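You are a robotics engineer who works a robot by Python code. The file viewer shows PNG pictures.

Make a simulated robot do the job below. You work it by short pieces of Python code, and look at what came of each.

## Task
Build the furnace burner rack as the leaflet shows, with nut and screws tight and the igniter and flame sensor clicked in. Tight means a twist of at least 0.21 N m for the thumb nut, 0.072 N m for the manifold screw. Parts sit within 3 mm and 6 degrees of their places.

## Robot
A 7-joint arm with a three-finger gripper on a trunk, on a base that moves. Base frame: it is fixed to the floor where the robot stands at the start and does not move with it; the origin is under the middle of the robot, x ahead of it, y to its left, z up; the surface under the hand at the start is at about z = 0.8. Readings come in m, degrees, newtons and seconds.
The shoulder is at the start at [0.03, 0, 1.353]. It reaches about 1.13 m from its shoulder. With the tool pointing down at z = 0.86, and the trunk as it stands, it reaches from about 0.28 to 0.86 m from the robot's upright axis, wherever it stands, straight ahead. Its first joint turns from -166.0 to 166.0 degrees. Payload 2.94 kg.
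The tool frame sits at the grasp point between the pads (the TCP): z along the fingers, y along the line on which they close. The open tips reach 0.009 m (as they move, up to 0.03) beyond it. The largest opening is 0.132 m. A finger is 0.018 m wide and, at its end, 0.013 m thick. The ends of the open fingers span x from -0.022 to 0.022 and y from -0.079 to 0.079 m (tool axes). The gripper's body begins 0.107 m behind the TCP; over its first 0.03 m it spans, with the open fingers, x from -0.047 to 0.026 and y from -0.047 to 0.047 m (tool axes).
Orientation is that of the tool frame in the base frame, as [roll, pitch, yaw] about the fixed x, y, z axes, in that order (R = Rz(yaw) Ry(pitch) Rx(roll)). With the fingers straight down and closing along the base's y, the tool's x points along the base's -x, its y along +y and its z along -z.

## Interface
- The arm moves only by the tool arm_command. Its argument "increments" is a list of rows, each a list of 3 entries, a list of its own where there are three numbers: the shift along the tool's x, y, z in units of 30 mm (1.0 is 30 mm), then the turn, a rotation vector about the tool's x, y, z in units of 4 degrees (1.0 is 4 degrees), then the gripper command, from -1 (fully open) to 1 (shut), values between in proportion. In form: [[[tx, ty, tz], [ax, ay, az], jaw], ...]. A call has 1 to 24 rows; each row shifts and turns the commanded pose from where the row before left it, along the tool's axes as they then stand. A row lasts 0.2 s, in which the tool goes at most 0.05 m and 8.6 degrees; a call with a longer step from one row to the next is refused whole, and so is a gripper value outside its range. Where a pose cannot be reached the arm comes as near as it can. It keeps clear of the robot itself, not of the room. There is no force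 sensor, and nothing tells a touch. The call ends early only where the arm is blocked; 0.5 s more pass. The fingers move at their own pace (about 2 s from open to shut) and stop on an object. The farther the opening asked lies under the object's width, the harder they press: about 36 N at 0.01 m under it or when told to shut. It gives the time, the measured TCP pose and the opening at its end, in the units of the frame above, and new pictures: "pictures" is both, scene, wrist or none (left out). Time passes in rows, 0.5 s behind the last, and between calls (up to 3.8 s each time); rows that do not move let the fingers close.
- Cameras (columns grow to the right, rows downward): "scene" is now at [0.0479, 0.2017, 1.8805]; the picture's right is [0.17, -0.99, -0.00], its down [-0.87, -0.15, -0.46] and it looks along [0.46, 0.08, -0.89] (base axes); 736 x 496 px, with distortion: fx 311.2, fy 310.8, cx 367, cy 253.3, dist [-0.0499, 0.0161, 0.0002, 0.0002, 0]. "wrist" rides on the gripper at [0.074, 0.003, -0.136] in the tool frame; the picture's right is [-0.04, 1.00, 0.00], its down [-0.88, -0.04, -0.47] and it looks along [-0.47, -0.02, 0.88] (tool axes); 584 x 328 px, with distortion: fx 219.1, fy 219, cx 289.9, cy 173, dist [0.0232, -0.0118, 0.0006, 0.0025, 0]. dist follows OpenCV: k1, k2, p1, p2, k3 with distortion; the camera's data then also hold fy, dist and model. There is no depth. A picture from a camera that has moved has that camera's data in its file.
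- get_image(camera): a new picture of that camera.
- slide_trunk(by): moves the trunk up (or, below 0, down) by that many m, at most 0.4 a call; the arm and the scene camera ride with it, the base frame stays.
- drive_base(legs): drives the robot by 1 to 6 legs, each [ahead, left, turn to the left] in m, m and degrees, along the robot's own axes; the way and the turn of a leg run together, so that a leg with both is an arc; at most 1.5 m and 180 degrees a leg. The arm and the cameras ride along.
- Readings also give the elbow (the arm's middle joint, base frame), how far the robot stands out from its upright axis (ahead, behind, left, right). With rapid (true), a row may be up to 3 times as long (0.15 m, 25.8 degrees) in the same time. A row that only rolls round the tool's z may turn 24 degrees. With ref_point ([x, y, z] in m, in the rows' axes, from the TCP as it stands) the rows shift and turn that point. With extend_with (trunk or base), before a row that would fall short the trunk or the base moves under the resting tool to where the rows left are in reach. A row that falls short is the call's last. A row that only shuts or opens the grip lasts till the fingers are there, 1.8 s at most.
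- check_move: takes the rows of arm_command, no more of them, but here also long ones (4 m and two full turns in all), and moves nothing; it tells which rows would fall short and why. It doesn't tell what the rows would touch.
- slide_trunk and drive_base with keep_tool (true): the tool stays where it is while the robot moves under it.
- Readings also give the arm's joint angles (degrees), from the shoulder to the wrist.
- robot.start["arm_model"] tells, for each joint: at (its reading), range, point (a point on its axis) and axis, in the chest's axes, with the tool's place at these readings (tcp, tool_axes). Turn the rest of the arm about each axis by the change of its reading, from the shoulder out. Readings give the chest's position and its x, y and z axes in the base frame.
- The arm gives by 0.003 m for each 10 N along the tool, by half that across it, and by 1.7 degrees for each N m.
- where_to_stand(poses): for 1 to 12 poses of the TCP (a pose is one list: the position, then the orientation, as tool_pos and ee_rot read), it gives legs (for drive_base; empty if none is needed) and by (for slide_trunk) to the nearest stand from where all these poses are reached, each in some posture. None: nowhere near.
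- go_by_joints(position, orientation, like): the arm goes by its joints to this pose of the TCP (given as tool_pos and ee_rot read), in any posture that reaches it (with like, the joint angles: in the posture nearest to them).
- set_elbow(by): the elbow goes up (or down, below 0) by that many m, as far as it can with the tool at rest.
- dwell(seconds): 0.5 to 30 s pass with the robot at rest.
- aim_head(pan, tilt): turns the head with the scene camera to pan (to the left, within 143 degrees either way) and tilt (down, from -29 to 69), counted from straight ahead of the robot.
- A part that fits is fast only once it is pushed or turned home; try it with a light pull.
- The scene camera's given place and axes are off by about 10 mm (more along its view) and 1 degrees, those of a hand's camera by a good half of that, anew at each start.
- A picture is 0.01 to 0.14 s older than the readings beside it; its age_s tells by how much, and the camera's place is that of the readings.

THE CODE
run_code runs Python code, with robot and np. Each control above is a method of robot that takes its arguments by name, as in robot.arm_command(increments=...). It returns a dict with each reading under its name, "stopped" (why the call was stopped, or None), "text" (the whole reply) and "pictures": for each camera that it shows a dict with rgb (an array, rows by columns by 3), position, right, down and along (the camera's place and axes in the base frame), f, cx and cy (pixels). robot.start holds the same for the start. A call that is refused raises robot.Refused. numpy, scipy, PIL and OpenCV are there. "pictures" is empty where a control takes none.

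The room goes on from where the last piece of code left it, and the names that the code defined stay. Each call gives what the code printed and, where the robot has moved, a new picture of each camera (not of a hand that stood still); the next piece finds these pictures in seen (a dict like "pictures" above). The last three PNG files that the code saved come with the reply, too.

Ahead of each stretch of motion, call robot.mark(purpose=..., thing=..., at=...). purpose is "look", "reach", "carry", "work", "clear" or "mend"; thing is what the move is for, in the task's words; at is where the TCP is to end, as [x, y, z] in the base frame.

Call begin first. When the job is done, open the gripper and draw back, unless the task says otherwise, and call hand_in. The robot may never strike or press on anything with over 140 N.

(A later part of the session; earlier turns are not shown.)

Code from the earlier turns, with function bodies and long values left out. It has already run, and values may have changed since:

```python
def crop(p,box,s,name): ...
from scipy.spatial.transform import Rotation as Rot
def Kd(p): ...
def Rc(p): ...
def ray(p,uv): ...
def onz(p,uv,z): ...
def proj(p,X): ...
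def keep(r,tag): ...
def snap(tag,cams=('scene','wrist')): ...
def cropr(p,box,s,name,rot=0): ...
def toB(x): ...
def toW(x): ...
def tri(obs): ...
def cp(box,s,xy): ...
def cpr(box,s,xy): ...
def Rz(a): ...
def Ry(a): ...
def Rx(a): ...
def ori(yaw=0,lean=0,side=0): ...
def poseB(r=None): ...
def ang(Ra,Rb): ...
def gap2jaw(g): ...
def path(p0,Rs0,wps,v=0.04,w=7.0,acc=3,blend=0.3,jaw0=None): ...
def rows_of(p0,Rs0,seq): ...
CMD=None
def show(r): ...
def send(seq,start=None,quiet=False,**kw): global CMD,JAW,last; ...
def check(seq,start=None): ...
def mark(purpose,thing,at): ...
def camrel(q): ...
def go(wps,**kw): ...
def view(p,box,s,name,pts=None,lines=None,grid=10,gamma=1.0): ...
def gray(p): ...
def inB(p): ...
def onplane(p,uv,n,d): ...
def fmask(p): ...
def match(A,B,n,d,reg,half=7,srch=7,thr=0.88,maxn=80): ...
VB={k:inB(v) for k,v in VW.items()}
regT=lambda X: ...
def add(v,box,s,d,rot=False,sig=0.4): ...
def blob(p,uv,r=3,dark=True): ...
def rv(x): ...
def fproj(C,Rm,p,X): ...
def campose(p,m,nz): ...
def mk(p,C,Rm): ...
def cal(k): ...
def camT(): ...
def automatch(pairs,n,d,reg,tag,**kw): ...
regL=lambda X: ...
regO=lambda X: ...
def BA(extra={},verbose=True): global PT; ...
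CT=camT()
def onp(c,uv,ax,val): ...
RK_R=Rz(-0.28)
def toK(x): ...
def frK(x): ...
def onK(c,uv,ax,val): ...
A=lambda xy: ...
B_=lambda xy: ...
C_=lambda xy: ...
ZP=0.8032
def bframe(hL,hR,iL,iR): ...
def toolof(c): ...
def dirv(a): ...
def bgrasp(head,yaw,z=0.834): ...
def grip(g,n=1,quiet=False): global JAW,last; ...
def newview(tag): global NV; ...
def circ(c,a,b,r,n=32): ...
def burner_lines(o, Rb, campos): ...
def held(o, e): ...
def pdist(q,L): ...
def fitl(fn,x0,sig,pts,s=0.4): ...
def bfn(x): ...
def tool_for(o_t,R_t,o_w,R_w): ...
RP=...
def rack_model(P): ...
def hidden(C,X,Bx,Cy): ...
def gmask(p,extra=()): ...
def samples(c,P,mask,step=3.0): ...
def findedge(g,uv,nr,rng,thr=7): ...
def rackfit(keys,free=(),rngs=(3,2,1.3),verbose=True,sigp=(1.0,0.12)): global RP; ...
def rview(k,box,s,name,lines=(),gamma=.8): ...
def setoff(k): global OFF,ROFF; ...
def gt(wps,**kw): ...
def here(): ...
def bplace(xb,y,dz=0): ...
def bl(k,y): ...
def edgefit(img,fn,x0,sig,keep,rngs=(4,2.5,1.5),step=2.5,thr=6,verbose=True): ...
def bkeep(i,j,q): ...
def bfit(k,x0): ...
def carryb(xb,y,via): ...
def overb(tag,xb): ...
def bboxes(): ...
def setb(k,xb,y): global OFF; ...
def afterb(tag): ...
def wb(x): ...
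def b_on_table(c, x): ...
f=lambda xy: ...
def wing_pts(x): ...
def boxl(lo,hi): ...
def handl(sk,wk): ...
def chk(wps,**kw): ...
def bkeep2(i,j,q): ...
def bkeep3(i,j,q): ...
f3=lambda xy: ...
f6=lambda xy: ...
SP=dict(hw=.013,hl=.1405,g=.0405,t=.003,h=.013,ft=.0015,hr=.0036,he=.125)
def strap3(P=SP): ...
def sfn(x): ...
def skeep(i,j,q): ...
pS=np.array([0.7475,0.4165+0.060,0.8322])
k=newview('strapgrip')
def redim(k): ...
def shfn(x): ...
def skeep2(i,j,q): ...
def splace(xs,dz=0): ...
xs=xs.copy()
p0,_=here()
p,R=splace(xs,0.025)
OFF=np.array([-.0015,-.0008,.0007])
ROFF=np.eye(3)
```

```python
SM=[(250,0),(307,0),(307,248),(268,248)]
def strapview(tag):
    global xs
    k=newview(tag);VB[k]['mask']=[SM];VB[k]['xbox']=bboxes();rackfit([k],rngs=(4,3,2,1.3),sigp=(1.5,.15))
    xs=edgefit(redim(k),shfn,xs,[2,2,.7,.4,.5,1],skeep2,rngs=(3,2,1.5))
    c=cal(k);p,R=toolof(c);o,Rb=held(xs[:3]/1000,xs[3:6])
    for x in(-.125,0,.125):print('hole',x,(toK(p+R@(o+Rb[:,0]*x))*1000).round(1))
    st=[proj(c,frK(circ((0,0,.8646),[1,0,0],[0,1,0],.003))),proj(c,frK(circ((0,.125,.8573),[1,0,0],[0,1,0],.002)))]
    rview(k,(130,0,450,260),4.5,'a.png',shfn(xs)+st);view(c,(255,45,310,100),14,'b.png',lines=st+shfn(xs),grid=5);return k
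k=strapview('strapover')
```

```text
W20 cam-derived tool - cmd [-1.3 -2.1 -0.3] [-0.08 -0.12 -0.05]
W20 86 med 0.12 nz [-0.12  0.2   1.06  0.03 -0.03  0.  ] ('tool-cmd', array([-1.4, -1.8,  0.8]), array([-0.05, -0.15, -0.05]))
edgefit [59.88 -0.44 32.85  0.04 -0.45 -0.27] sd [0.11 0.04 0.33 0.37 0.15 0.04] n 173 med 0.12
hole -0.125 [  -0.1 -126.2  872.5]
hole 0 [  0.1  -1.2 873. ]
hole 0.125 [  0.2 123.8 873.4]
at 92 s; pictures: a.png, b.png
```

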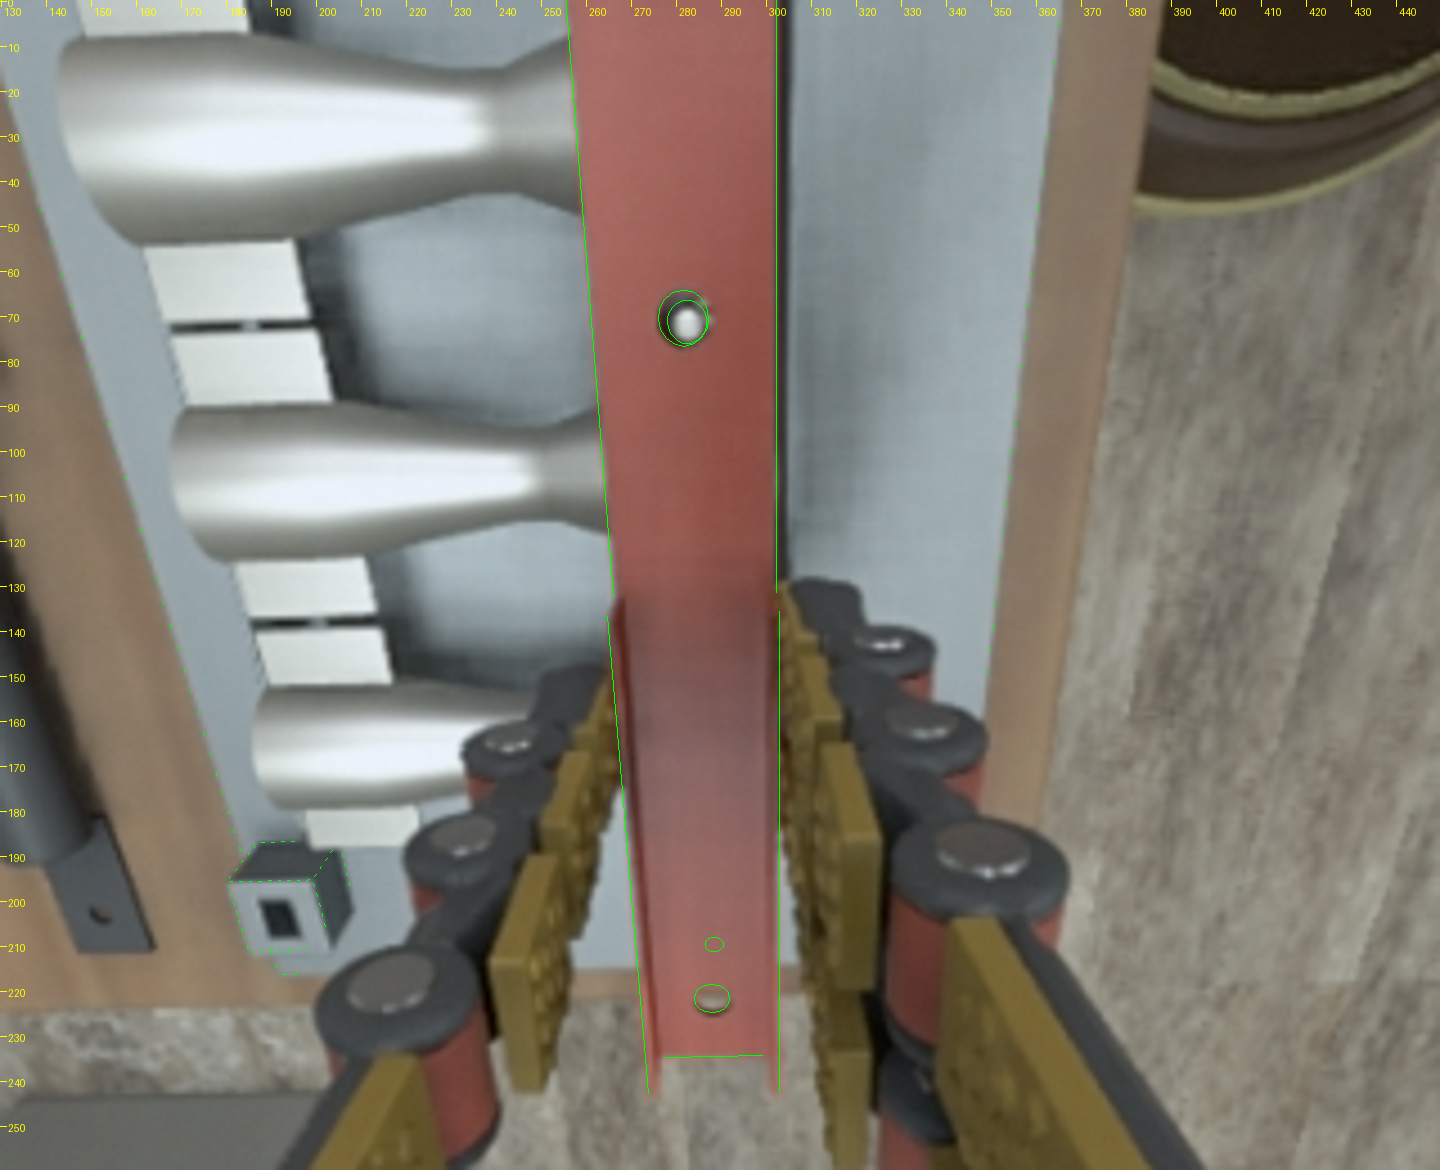

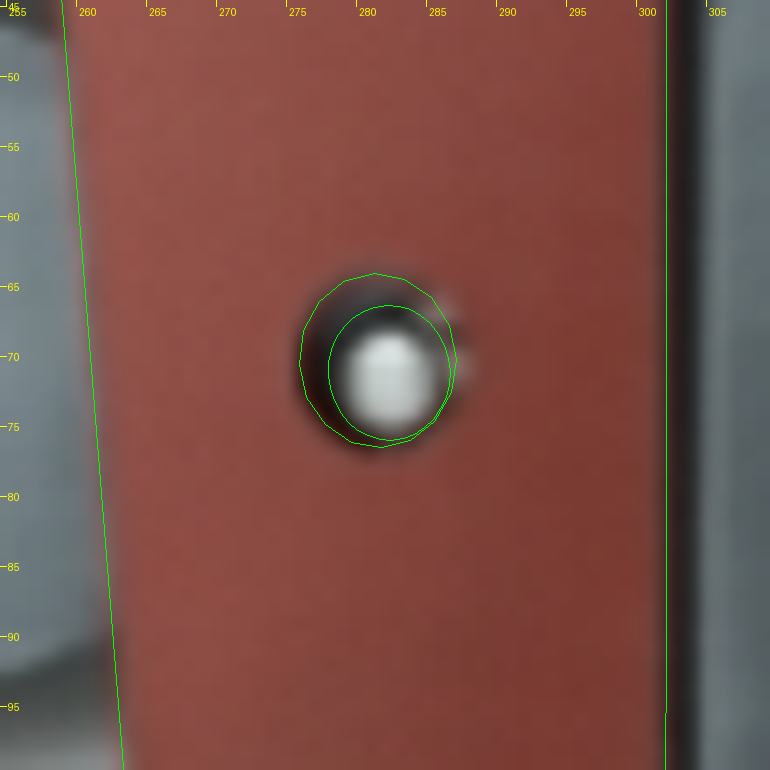

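```python
setoff(k);OFF=OFF+[0,-0.0002,0]
xs_=xs.copy();xs_[3]=0;xs_[4]=-0.3
p,R=splace(xs_,0.0125)
r=gt([dict(p=p+[0,0,0.008],R=R,v=0.003),dict(p=p,v=0.003)],acc=2)
```

```text
t=93.8 p=[0.5102 0.4976 0.8933] yaw=90.0 lean=-0.2 side=-0.1 gap=0.026 J=[-22.6, 4.1, 35.1, 98.9, -0.2, 41.8, -47.2] stop=None err_mm=[-1.6 -1.6  0.7] err_deg=[ 0.05 -0.25 -0.04]
at 94 s; pictures: scene, wrist
```

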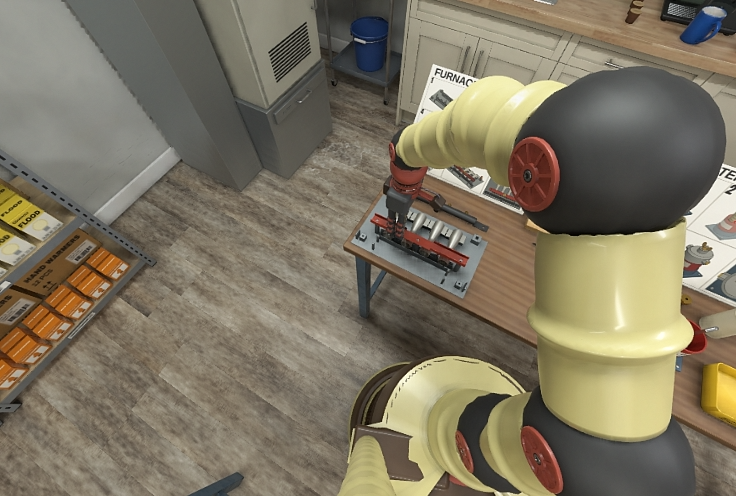

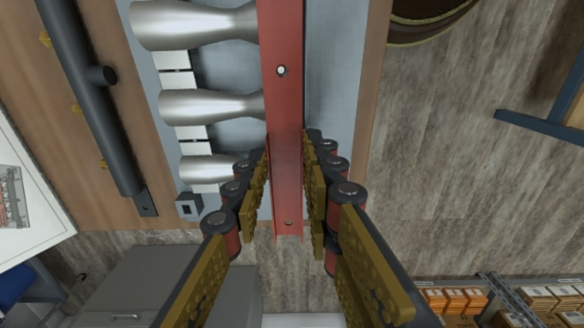

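```python
k=strapview('strapstud')
```

```text
W21 cam-derived tool - cmd [-2.  -0.7 -0.2] [ 0.03 -0.17 -0.18]
W21 88 med 0.09 nz [ 0.09 -0.3   0.86 -0.02 -0.04  0.04] ('tool-cmd', array([-1.9, -1.1,  0.7]), array([ 0.01, -0.2 , -0.14]))
edgefit [59.7  -0.44 32.93  0.09 -0.45 -0.27] sd [0.12 0.04 0.33 0.37 0.16 0.05] n 172 med 0.12
hole -0.125 [  -0.7 -123.9  860.1]
hole 0 [ -0.5   1.1 860.6]
hole 0.125 [ -0.4 126.1 861. ]
at 94 s; pictures: a.png, b.png
```

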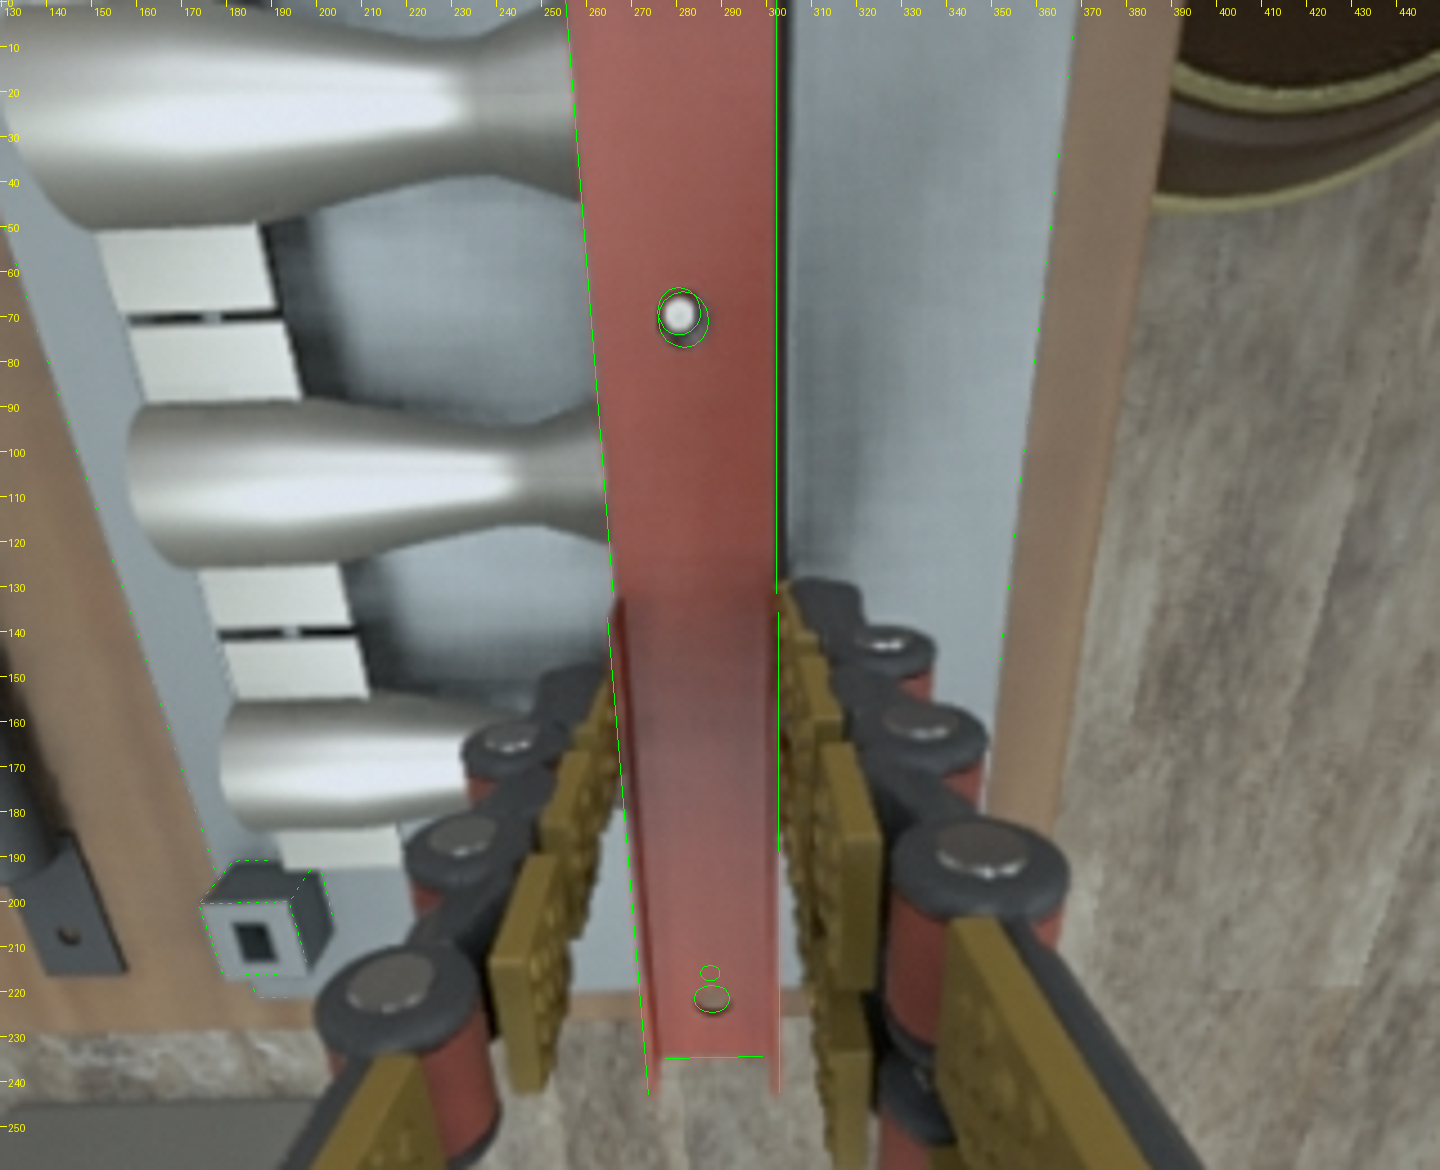

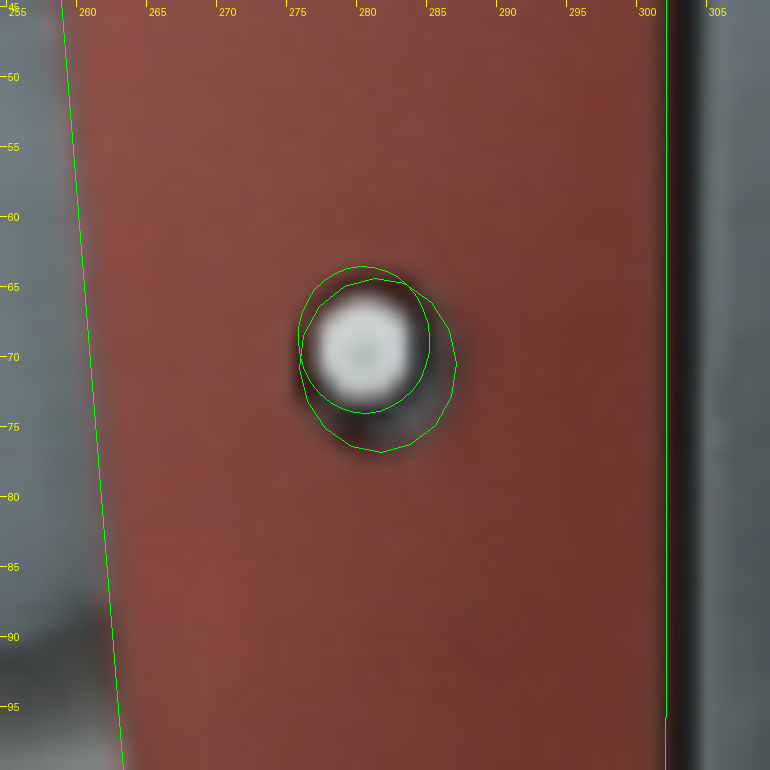

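```python
setoff(k)
xs_=xs.copy();xs_[3]=0;xs_[4]=-0.3
p,R=splace(xs_,-0.0003)
r=gt([dict(p=p+[0,0,0.010],R=R,v=0.002),dict(p=p,v=0.003)],acc=2)
```

```text
t=95.3 p=[0.5112 0.4973 0.8803] yaw=89.9 lean=-0.2 side=0.5 gap=0.026 J=[-22.3, 5.2, 35.7, 98.5, 0.1, 40.8, -47.8] stop=None err_mm=[-1.1 -0.9  0.3] err_deg=[ 0.11  0.3  -0.23]
at 95 s; pictures: scene, wrist
```

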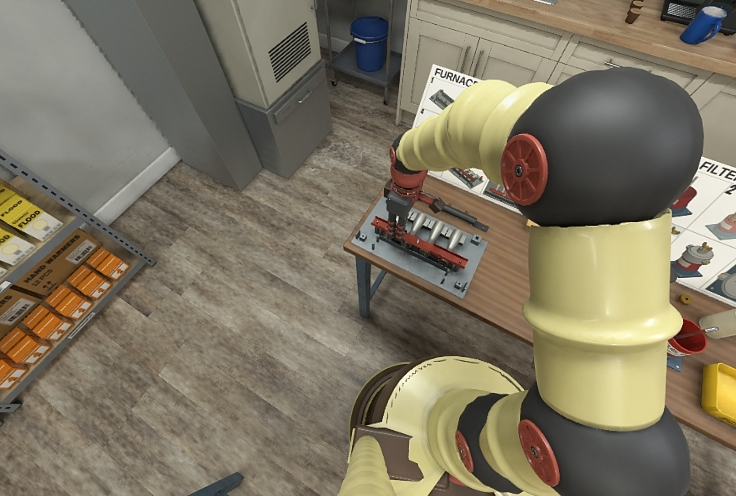

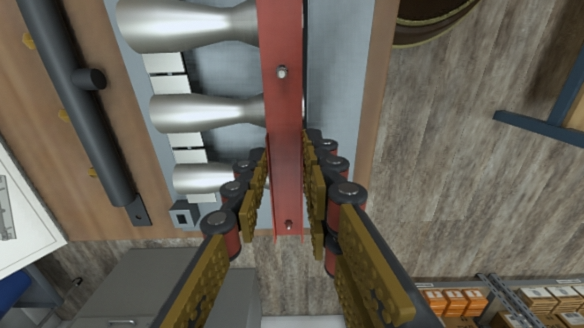

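```python
k=strapview('strapdown')
view(VB[k],(265,195,310,245),14,'c.png',grid=5)
```

```text
W22 cam-derived tool - cmd [-2.4 -1.5 -1. ] [-0.02  0.2  -0.3 ]
W22 88 med 0.1 nz [ 0.75  0.14  0.88 -0.03 -0.07  0.06] ('tool-cmd', array([-1.5, -1.4, -0.1]), array([-0.05,  0.13, -0.24]))
edgefit [59.85 -0.53 33.32  0.12 -0.63 -0.21] sd [0.15 0.04 0.34 0.38 0.17 0.05] n 170 med 0.14
hole -0.125 [   0.  -125.5  846.3]
hole 0 [  0.1  -0.5 846.9]
hole 0.125 [  0.2 124.5 847.4]
at 95 s; pictures: a.png, b.png, c.png
```

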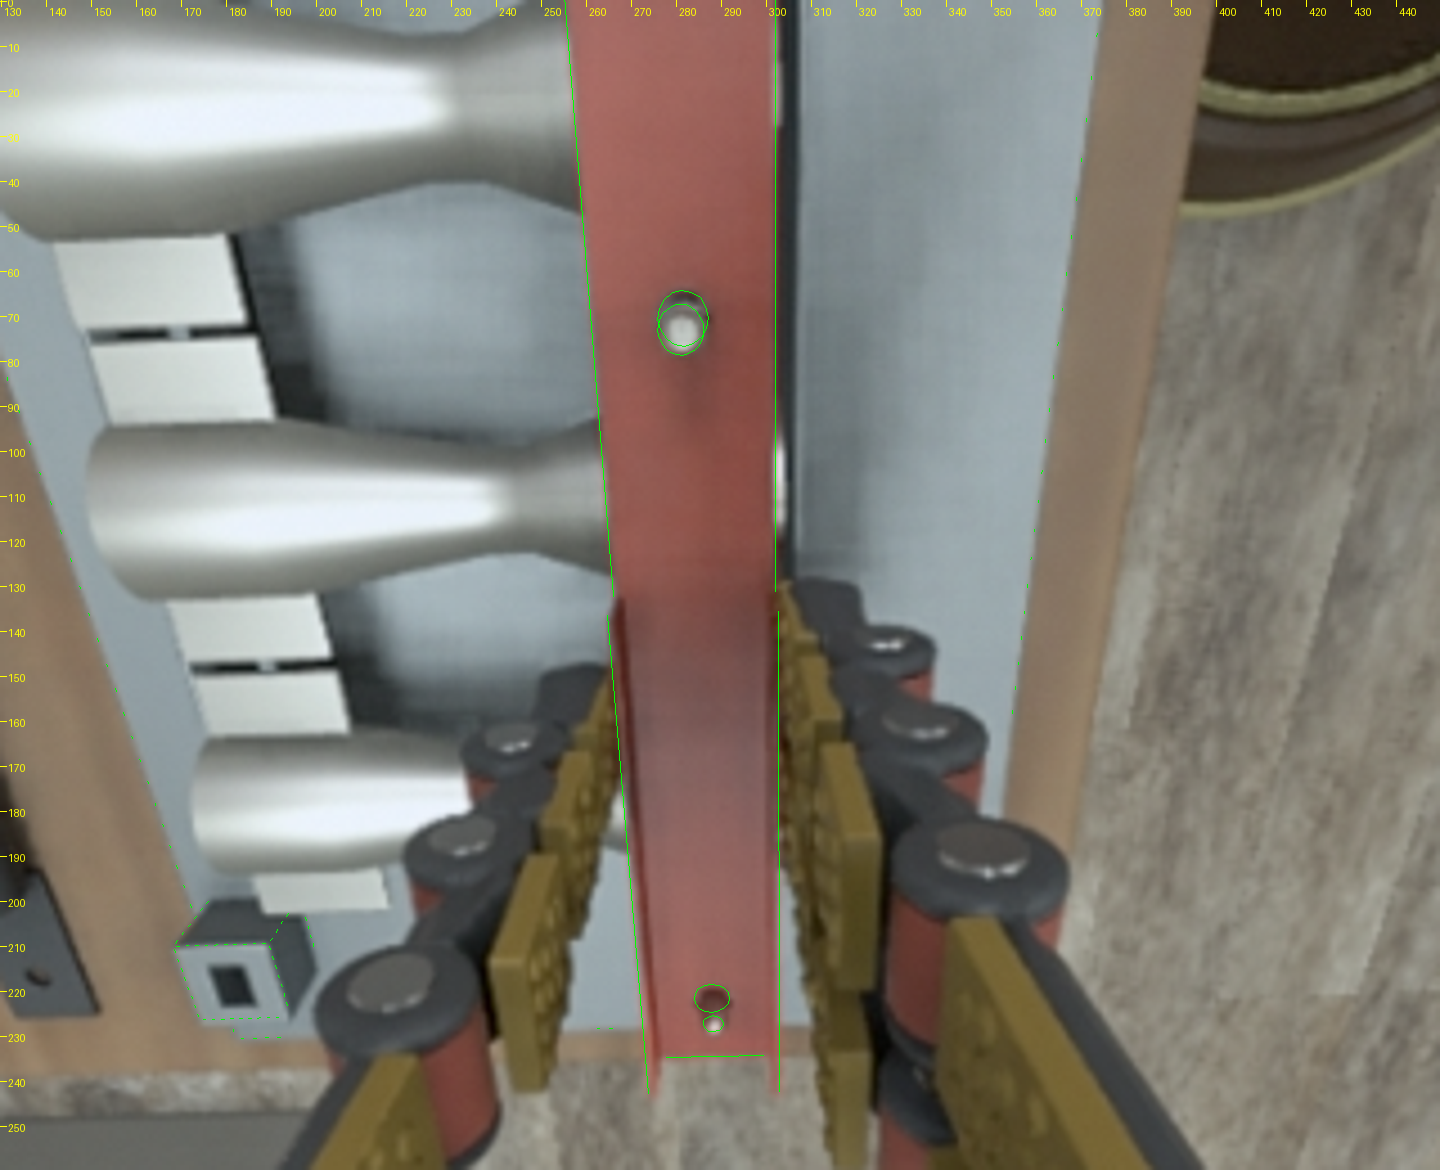

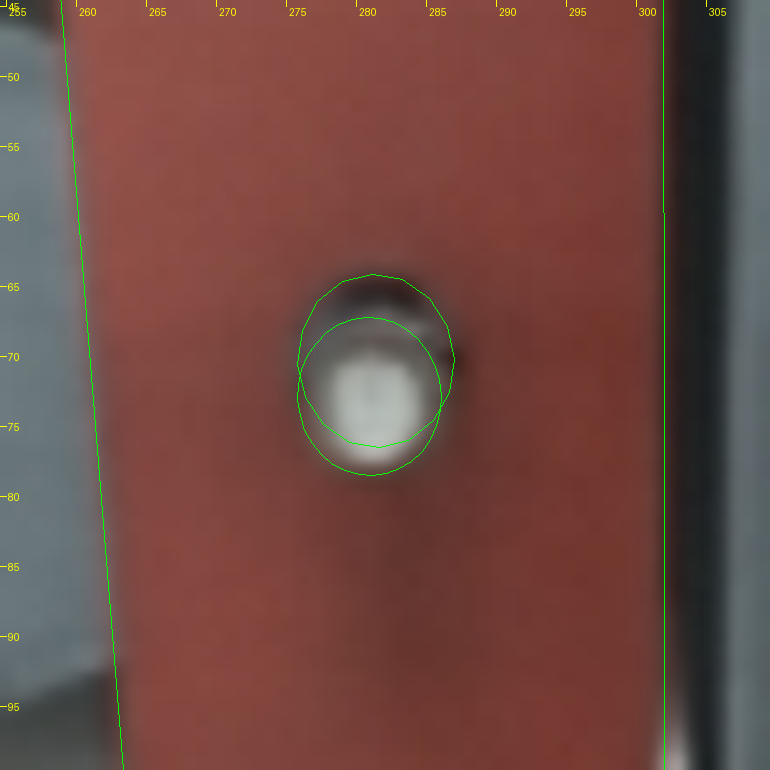

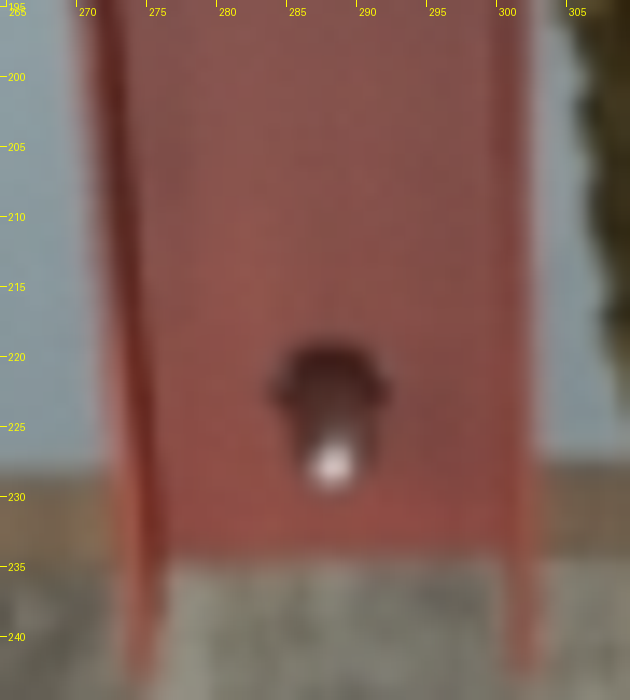

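```python
p0,_=here();mark('clear','strap',p0+[0,0,0.04]);r=grip(0.036)
OFF=np.array([-.0015,-.0012,.0012]);ROFF=np.eye(3)
p0,_=here();pN=np.array([0.7326,-0.2717,0.8335]);R=ori(30)
wps=[dict(p=p0+[0,0,0.03],v=0.015),dict(p=p0+[0.01,-0.05,0.06],jaw=gap2jaw(0.042)),dict(p=[0.68,-0.05,0.985],R=ori(45),v=0.045),dict(p=pN+[-0.01,0.03,0.145],R=R),dict(p=pN+[0,0,0.10],v=0.03),dict(p=pN+[0,0,0.03],v=0.025)]
r=chk(wps)
if 'every row' in r['text']:
    mark('reach','thumb nut',pN);r=gt(wps)
```

```text
t=96.3 p=[0.5111 0.4977 0.8801] yaw=90.4 lean=-0.5 side=0.3 gap=0.0362 J=[-22.4, 5.4, 35.7, 98.4, 0.1, 40.8, -48.1] stop=None err_mm=[-1.1 -0.4  0.1] err_deg=[-0.19  0.1   0.27]
every row is in reach
t=103.8 p=[ 0.7327 -0.2723  0.8655] yaw=29.9 lean=-0.1 side=0.2 gap=0.0424 J=[56.1, 38.7, 22.0, 61.4, 0.1, 57.8, -66.2] stop=None err_mm=[-1.4 -1.8  3.2] err_deg=[ 0.12  0.19 -0.1 ]
at 104 s; pictures: scene, wrist
```

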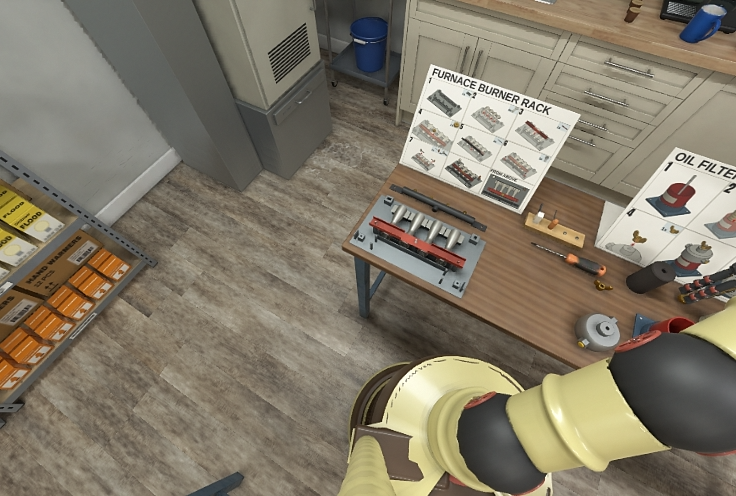

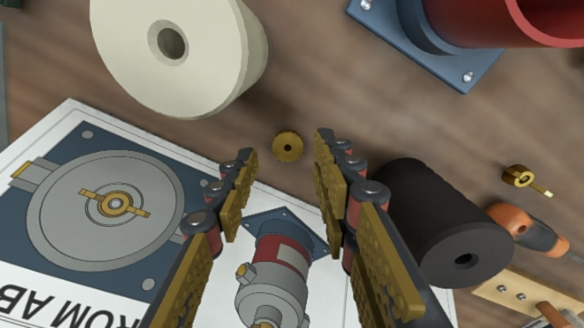

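```python
k=newview('nuthover');c=cal(k);KN=k
print('cart',onz(c,(169,39),0.895))
def nfn(x): return [proj(c,circ((x[0]/1000,x[1]/1000,.8165),[1,0,0],[0,1,0],x[2]/1000)),proj(c,circ((x[0]/1000,x[1]/1000,.8165),[1,0,0],[0,1,0],x[3]/1000,12))]
def yel(k): rg=VB[k]['rgb'].astype(np.float32);return (rg[...,1]-rg[...,2])*2
h=blob(c,(287,147),4);X=onz(c,h,.8165);print(X,toolof(c)[0])
view(c,(260,120,315,175),18,'a.png',grid=5,gamma=.7,lines=nfn([X[0]*1000,X[1]*1000,14,3])+[proj(c,circ((X[0],X[1],.8065),[1,0,0],[0,1,0],.014))])
view(c,(260,120,315,175),18,'b.png',grid=5,gamma=.7)
```

```text
W23 cam-derived tool - cmd [-1.3 -1.7  2.9] [ 0.06  0.12 -0.15]
cart [ 0.6871 -0.344   0.895 ]
[ 0.7329 -0.2713  0.8165] [ 0.7328 -0.2722  0.8652]
at 104 s; pictures: a.png, b.png
```

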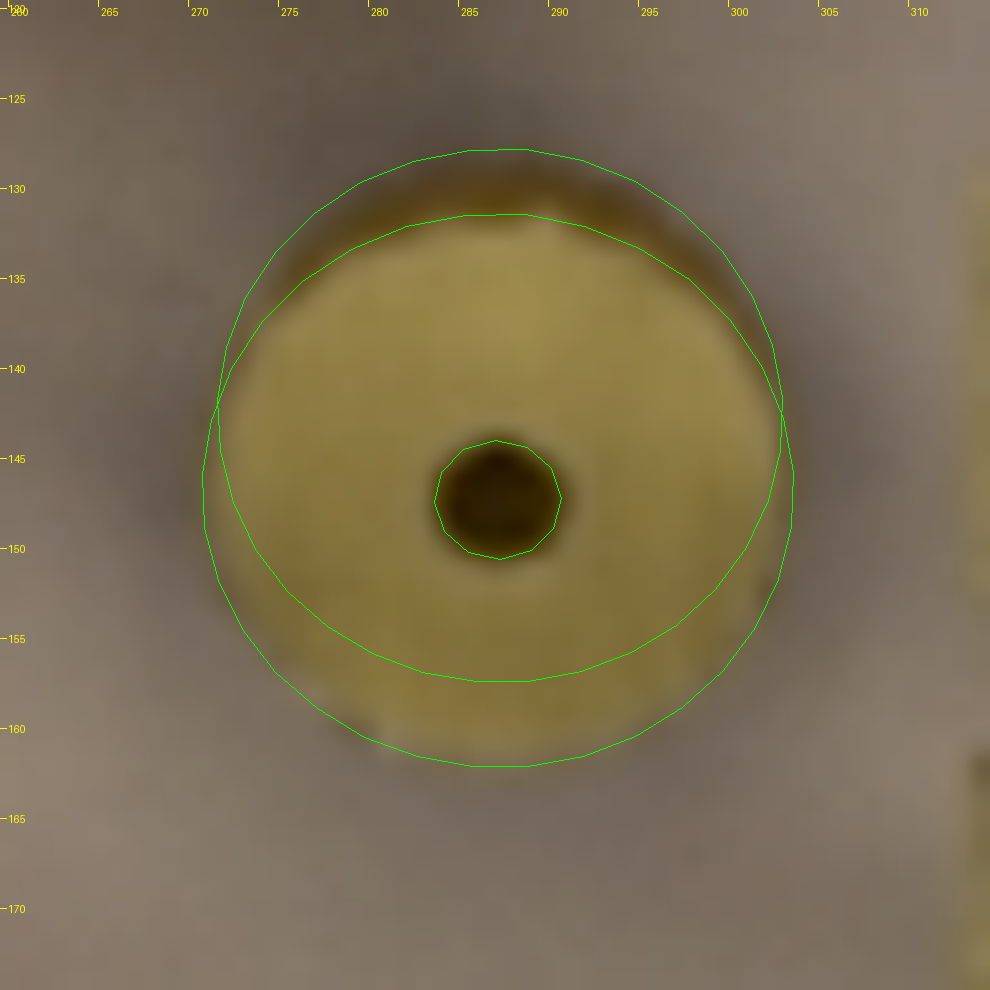

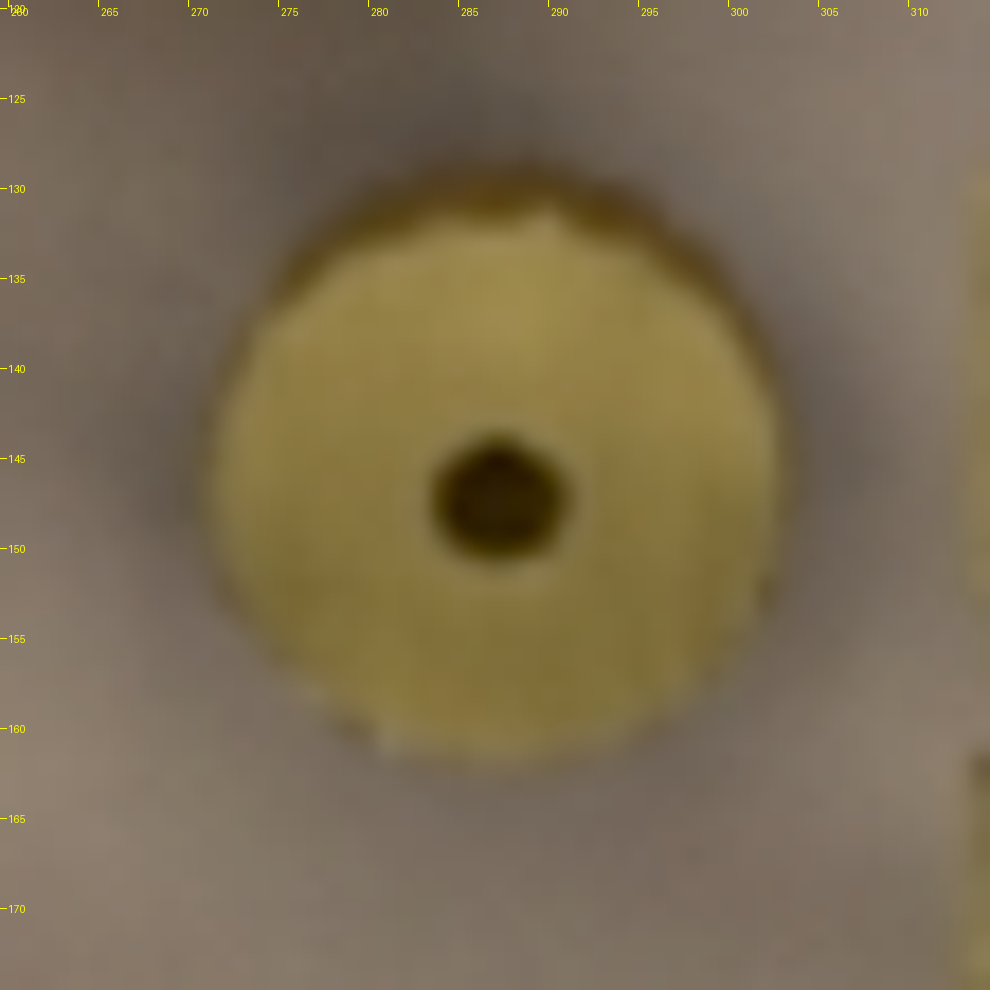

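```python
setoff(k);OFF[2]=0.0022;ROFF=np.eye(3)
pN=np.array([X[0],X[1],0.8332])
r=gt([dict(p=pN+[0,0,0.016],R=ori(30),v=0.012,jaw=gap2jaw(0.038)),dict(p=pN,v=0.008)]);r=grip(0.02)
```

```text
t=105.3 p=[ 0.7326 -0.2703  0.8329] yaw=30.0 lean=-0.2 side=-0.2 gap=0.0384 J=[55.9, 40.0, 23.3, 61.6, -0.2, 54.6, -65.8] stop=None err_mm=[-1.6 -0.7  1.9] err_deg=[-0.27  0.07  0.  ]
t=106.5 p=[ 0.7325 -0.2706  0.8332] yaw=30.0 lean=-0.2 side=-0.2 gap=0.0268 J=[55.9, 40.1, 23.2, 61.6, -0.2, 54.7, -65.8] stop=None err_mm=[-1.6 -1.   2.2] err_deg=[-0.27  0.07  0.  ]
at 107 s; pictures: scene, wrist
```

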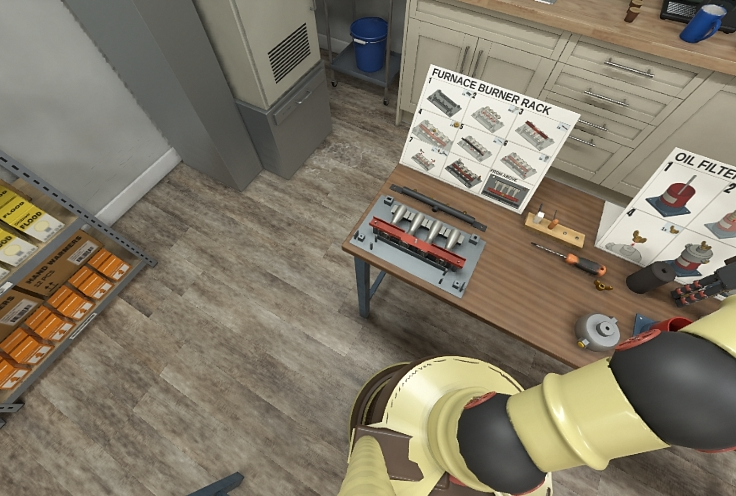

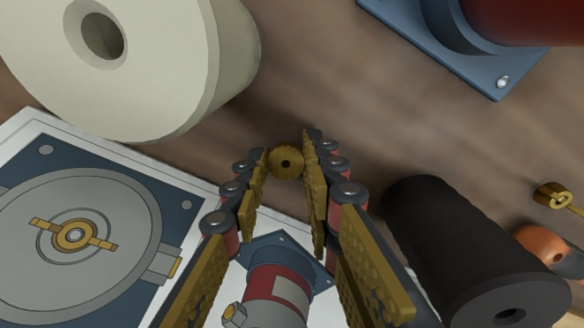

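```python
k=newview('nutgrip');c=cal(k)
def nhf(x):
    o=x[:3]/1000;Rn=Rot.from_euler('xy',x[3:5],degrees=True).as_matrix()
    return [proj(CT,circ(o,Rn[:,0],Rn[:,1],.0139)),proj(CT,circ(o,Rn[:,0],Rn[:,1],.003,12)),proj(CT,circ(o+Rn[:,2]*.009,Rn[:,0],Rn[:,1],.0139))]
h=blob(c,(286,164),5);print(h,onz(CT,h,0.0167))
xn=np.r_[onz(CT,h,0.0167)*1000,0,0]
view(c,(250,125,320,195),14,'a.png',grid=5,gamma=.7,lines=nhf(xn));view(c,(250,125,320,195),14,'b.png',grid=5,gamma=.7)
c17=cal('W17');c13=cal('W13');c7=cal('W7');a=lambda q:cp((110,0),8,q);b=lambda q:cp((70,10),8,q)
print('rear pin base',[onK(c17,a(q),2,ZP) for q in[(1123,490),(1131,550)]],[onK(c13,b(q),2,ZP) for q in[(966,497),(976,541)]])
print('front pin base',[onK(c17,a(q),2,ZP) for q in[(1083,175),(1012,178),(1073,103)]],[onK(c13,b(q),2,ZP) for q in[(912,243),(858,248),(902,193)]])
for n,q1,q2 in[('rear top',(968,550),(746,513)),('rear top',(1053,548),(808,510)),('rear top',(1057,577),(816,540)),('rear chamfer',(978,505),(760,485)),('front top',(885,50),(650,137)),('front chamf',(915,120),(685,188)),('end top',(123,218),(100,264)),('end top in',(157,213),(122,261)),('end top',(228,530),(183,507)),('end chamf',(322,520),(268,507)),('end base',(465,513),(430,507))]:
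    X_,e=tri([(c17,a(q1)),(c13,b(q2))]);print(n,toK(X_),e)
```

```text
W24 cam-derived tool - cmd [-2.6 -1.3  2.5] [-0.27  0.06 -0.1 ]
[285.1759 163.5696] [-0.0003 -0.0003  0.0167]
rear pin base [array([-0.0304, -0.1043,  0.8032]), array([-0.0256, -0.1042,  0.8032])] [array([-0.03  , -0.1042,  0.8032]), array([-0.0257, -0.1041,  0.8032])]
front pin base [array([-0.0531, -0.1042,  0.8032]), array([-0.0532, -0.11  ,  0.8032]), array([-0.0578, -0.1043,  0.8032])] [array([-0.0534, -0.1043,  0.8032]), array([-0.0533, -0.1099,  0.8032]), array([-0.0577, -0.1042,  0.8032])]
rear top [-0.0277 -0.1102  0.8369] [array([ 0. , -0.2]), array([-0. ,  0.2])]
rear top [-0.0275 -0.1037  0.8385] [array([ 0. , -0.2]), array([-0. ,  0.2])]
rear top [-0.0254 -0.104   0.8376] [array([-0. ,  0.3]), array([ 0. , -0.2])]
rear chamfer [-0.0303 -0.1097  0.8341] [array([-0. ,  0.2]), array([ 0. , -0.1])]
front top [-0.0563 -0.1101  0.8371] [array([-0. , -0.2]), array([0. , 0.1])]
front chamf [-0.053  -0.1095  0.8347] [array([-0. , -0.2]), array([0. , 0.2])]
end top [-0.0519 -0.1684  0.8275] [array([-0. , -0.2]), array([0. , 0.2])]
end top in [-0.0517 -0.1648  0.8292] [array([-0. , -0.1]), array([0. , 0.1])]
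end top [-0.0318 -0.1685  0.8277] [array([-0. ,  0.1]), array([ 0., -0.])]
end chamf [-0.0319 -0.1638  0.8231] [array([-0. ,  0.4]), array([ 0. , -0.3])]
end base [-0.0321 -0.1631  0.8019] [array([ 0. , -0.2]), array([-0. ,  0.2])]
at 107 s; pictures: a.png, b.png
```

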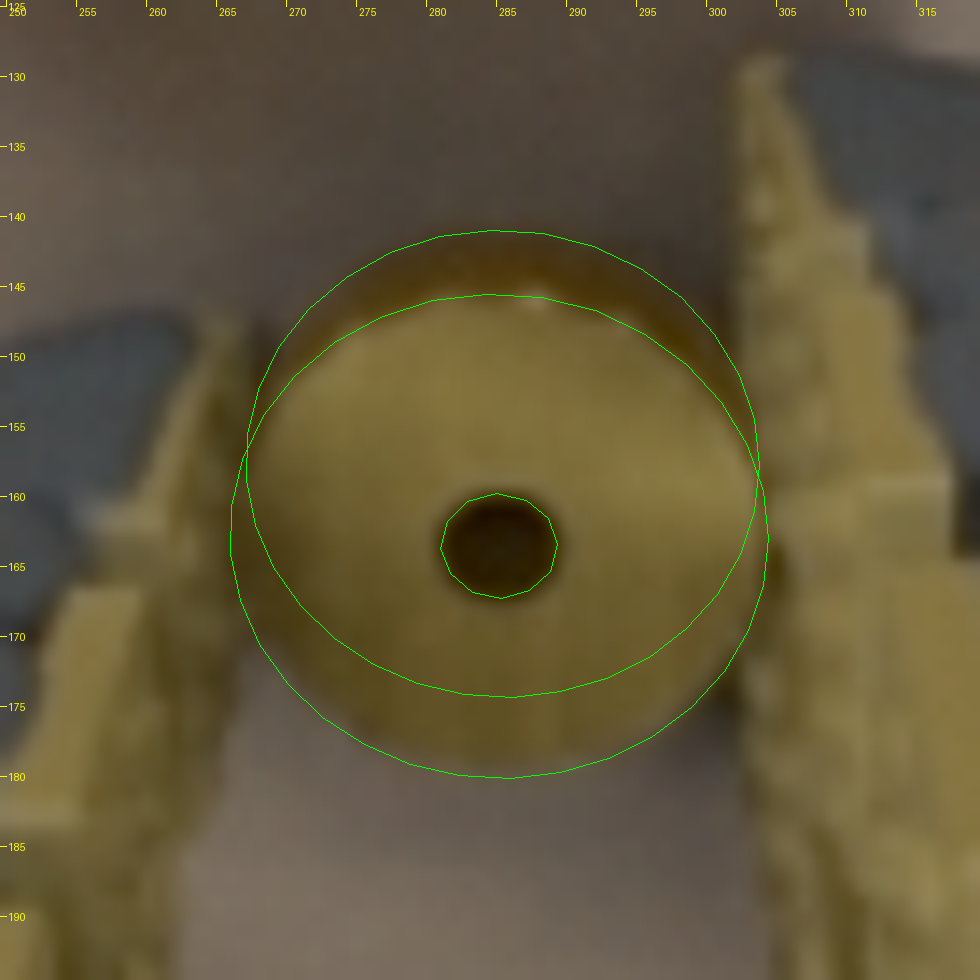

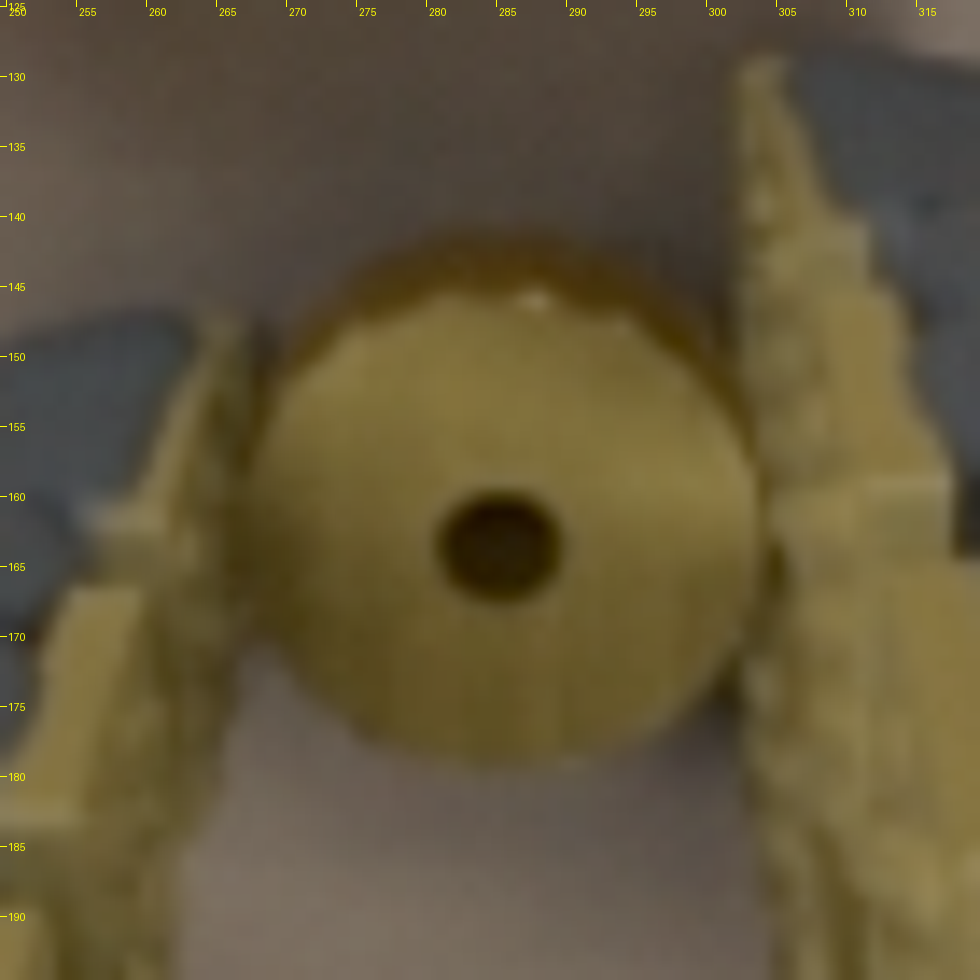

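```python
RP.update(gy0=.1042,gy1=.110,gi=.0115,go=.0161,ey=.1633,stx=0.0001,sty=-0.0003,stz=.8475,shw=.0131,shl=.1405)
STRAP=True
def rack_model(P):
    g=type('o',(),P);Bx=[];Cy=[];top=[]
    def B(*b,t=True):Bx.append(b);top.append(t)
    B(g.px0,g.px1,-g.py,g.py,.8,ZP)
    B(g.fw0,g.fw0+g.th,-g.wy,g.wy,ZP,g.bwz,t=False);B(g.bw0,g.bw0+g.th,-g.wy,g.wy,ZP,g.bwz,t=False)
    cs=[-1.5*g.pitch,-.5*g.pitch,.5*g.pitch,1.5*g.pitch];ed=[-g.wy]+[c+s*g.nw for c in cs for s in(-1,1)]+[g.wy]
    for x0,zf in((g.ns0,g.nf),(g.fs0,g.ff)):
        B(x0,x0+g.th,-g.wy,g.wy,ZP,zf)
        for i in range(5):B(x0,x0+g.th,ed[2*i],ed[2*i+1],zf,g.nt)
    for s in(-1,1):
        B(g.bx-g.bh,g.bx+g.bh,s*g.by-g.bh,s*g.by+g.bh,ZP,g.bz)
        B(g.sx-g.sh,g.sx+g.sh,s*g.sy-g.sh,s*g.sy+g.sh,ZP,g.sz)
        ys=sorted((s*g.gy0,s*g.gy1))
        B(g.bx+g.gi,g.bx+g.go,*ys,ZP,.834,t=False);B(g.bx-g.go,g.bx-g.gi,*ys,ZP,.834,t=False)
        B(g.bx-.01,g.bx+.01,*sorted((s*g.ey,s*(g.ey+.0047))),ZP,.823,t=False)
    if STRAP:
        B(g.stx-g.shw,g.stx+g.shw,g.sty-g.shl,g.sty+g.shl,g.stz,g.stz+.003)
        for s in(-1,1):
            for e in(-1,1):B(*sorted((g.stx+s*g.shw,g.stx+s*(g.shw-.0018))),*sorted((g.sty+e*.0405,g.sty+e*g.shl)),g.stz,g.stz+.013,t=False)
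    for y in(-g.py2,0,g.py2):Cy.append((0,y,g.pr,ZP,g.pz))
    E=[]
    for i,(x0,x1,y0,y1,z0,z1) in enumerate(Bx):
        c=[(x0,y0),(x1,y0),(x1,y1),(x0,y1)]
        for j in range(4):
            a,b=c[j],c[(j+1)%4]
            if top[i]: E.append(((*a,z1),(*b,z1)))
            if i>0:
                E.append(((*a,z0),(*a,z1)))
                if z0==ZP:E.append(((*a,z0),(*b,z0)))
    for (x,y,r,z0,z1) in Cy+[(g.bx,s*g.by,g.hr,0,g.bz) for s in(-1,1)]:
        for z in((z0,z1) if z0 else(z1,)):
            q=circ((x,y,z),[1,0,0],[0,1,0],r,12);E+=[(q[i],q[i+1]) for i in range(12)]
    return np.array(Bx),np.array(Cy),np.array(E,float)
OFF=np.array([-.0014,-.001,.0006]);ROFF=np.eye(3)
p0=CMD[0]+OFF;NY=196;R=ori(NY);pT=frK([0.0001,0,0.8646])-R@np.array([xn[0]/1000,xn[1]/1000,0.0332])
wps=[dict(p=p0+[0,0,0.07],v=0.025),dict(p=p0+[-0.005,0.02,0.145]),dict(p=[0.66,0.0,0.985],R=ori(95),w=8),dict(p=pT+[0.01,-0.05,0.04],R=R,w=8),dict(p=pT+[0,0,0.025],v=0.025),dict(p=pT+[0,0,0.007],v=0.012)]
r=chk(wps)
if 'every row' in r['text']:
    mark('carry','thumb nut',pT);r=gt(wps)
```

```text
every row is in reach
t=114.5 p=[0.5105 0.437  0.905 ] yaw=-164.0 lean=0.1 side=0.3 gap=0.0268 J=[-17.1, -1.3, 35.5, 104.6, -0.3, 41.1, -158.7] stop=None err_mm=[-2.1 -0.9  0.8] err_deg=[-0.32  0.01  0.  ]
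at 115 s; pictures: scene, wrist
```

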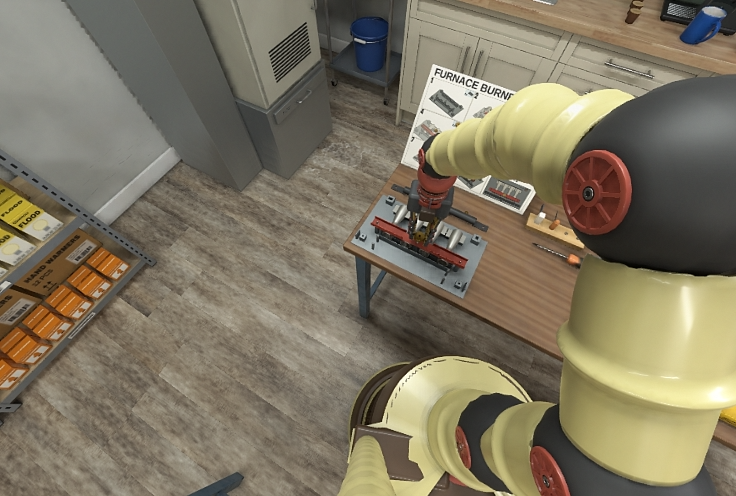

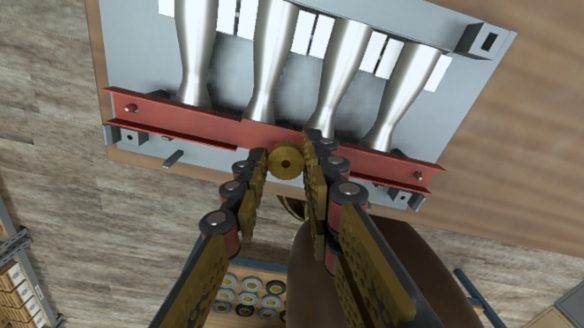

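```python
NM=[(262,138),(308,138),(308,184),(262,184)]
def nutview(tag,free=(),save=True):
    global xn
    k=newview(tag);VB[k]['mask']=[NM];VB[k]['xbox']=bboxes();rackfit([k],rngs=(4,3,2,1.3),sigp=(1.5,.15),free=free);c=cal(k)
    h=blob(c,(285.2,163.6),5);p,R=toolof(c);X=toK(p+R@onz(CT,h,0.0167))
    d=ray(c,h)[0];t=((frK([0.0001,0,0])-c['position'])[:2]@d[:2])/(d[:2]@d[:2]);Y=toK(c['position']+t*d)
    print('hole px',h.round(2),'nut top (fixed in hand)',(X*1000).round(1),'on stud axis',(Y*1000).round(1),'tilt',np.degrees(np.arcsin(R[:2,2])).round(2))
    if save: rview(k,(80,0,520,230),3.4,'a.png');view(c,(250,125,320,195),10,'b.png',grid=5,gamma=.7)
    return k,X
k,X=nutview('nutover',free=('stx','sty','stz'))
```

```text
W25 cam-derived tool - cmd [-3.6 -0.4 -0.3] [-0.22 -0.04 -0.25]
W25 348 med 0.15 nz [ 1.14 -1.64  0.56 -0.08 -0.03  0.08] ('tool-cmd', array([-2.4, -2.3,  0.3]), array([-0.3 , -0.06, -0.17]))
{'stx': np.float64(0.0004), 'sty': np.float64(-0.0013), 'stz': np.float64(0.8474)}
hole px [285.29 163.8 ] nut top (fixed in hand) [ -1.   -1.5 887.8] on stud axis [  0.4  -1.2 890.6] tilt [ 0.06 -0.3 ]
at 115 s; pictures: a.png, b.png
```

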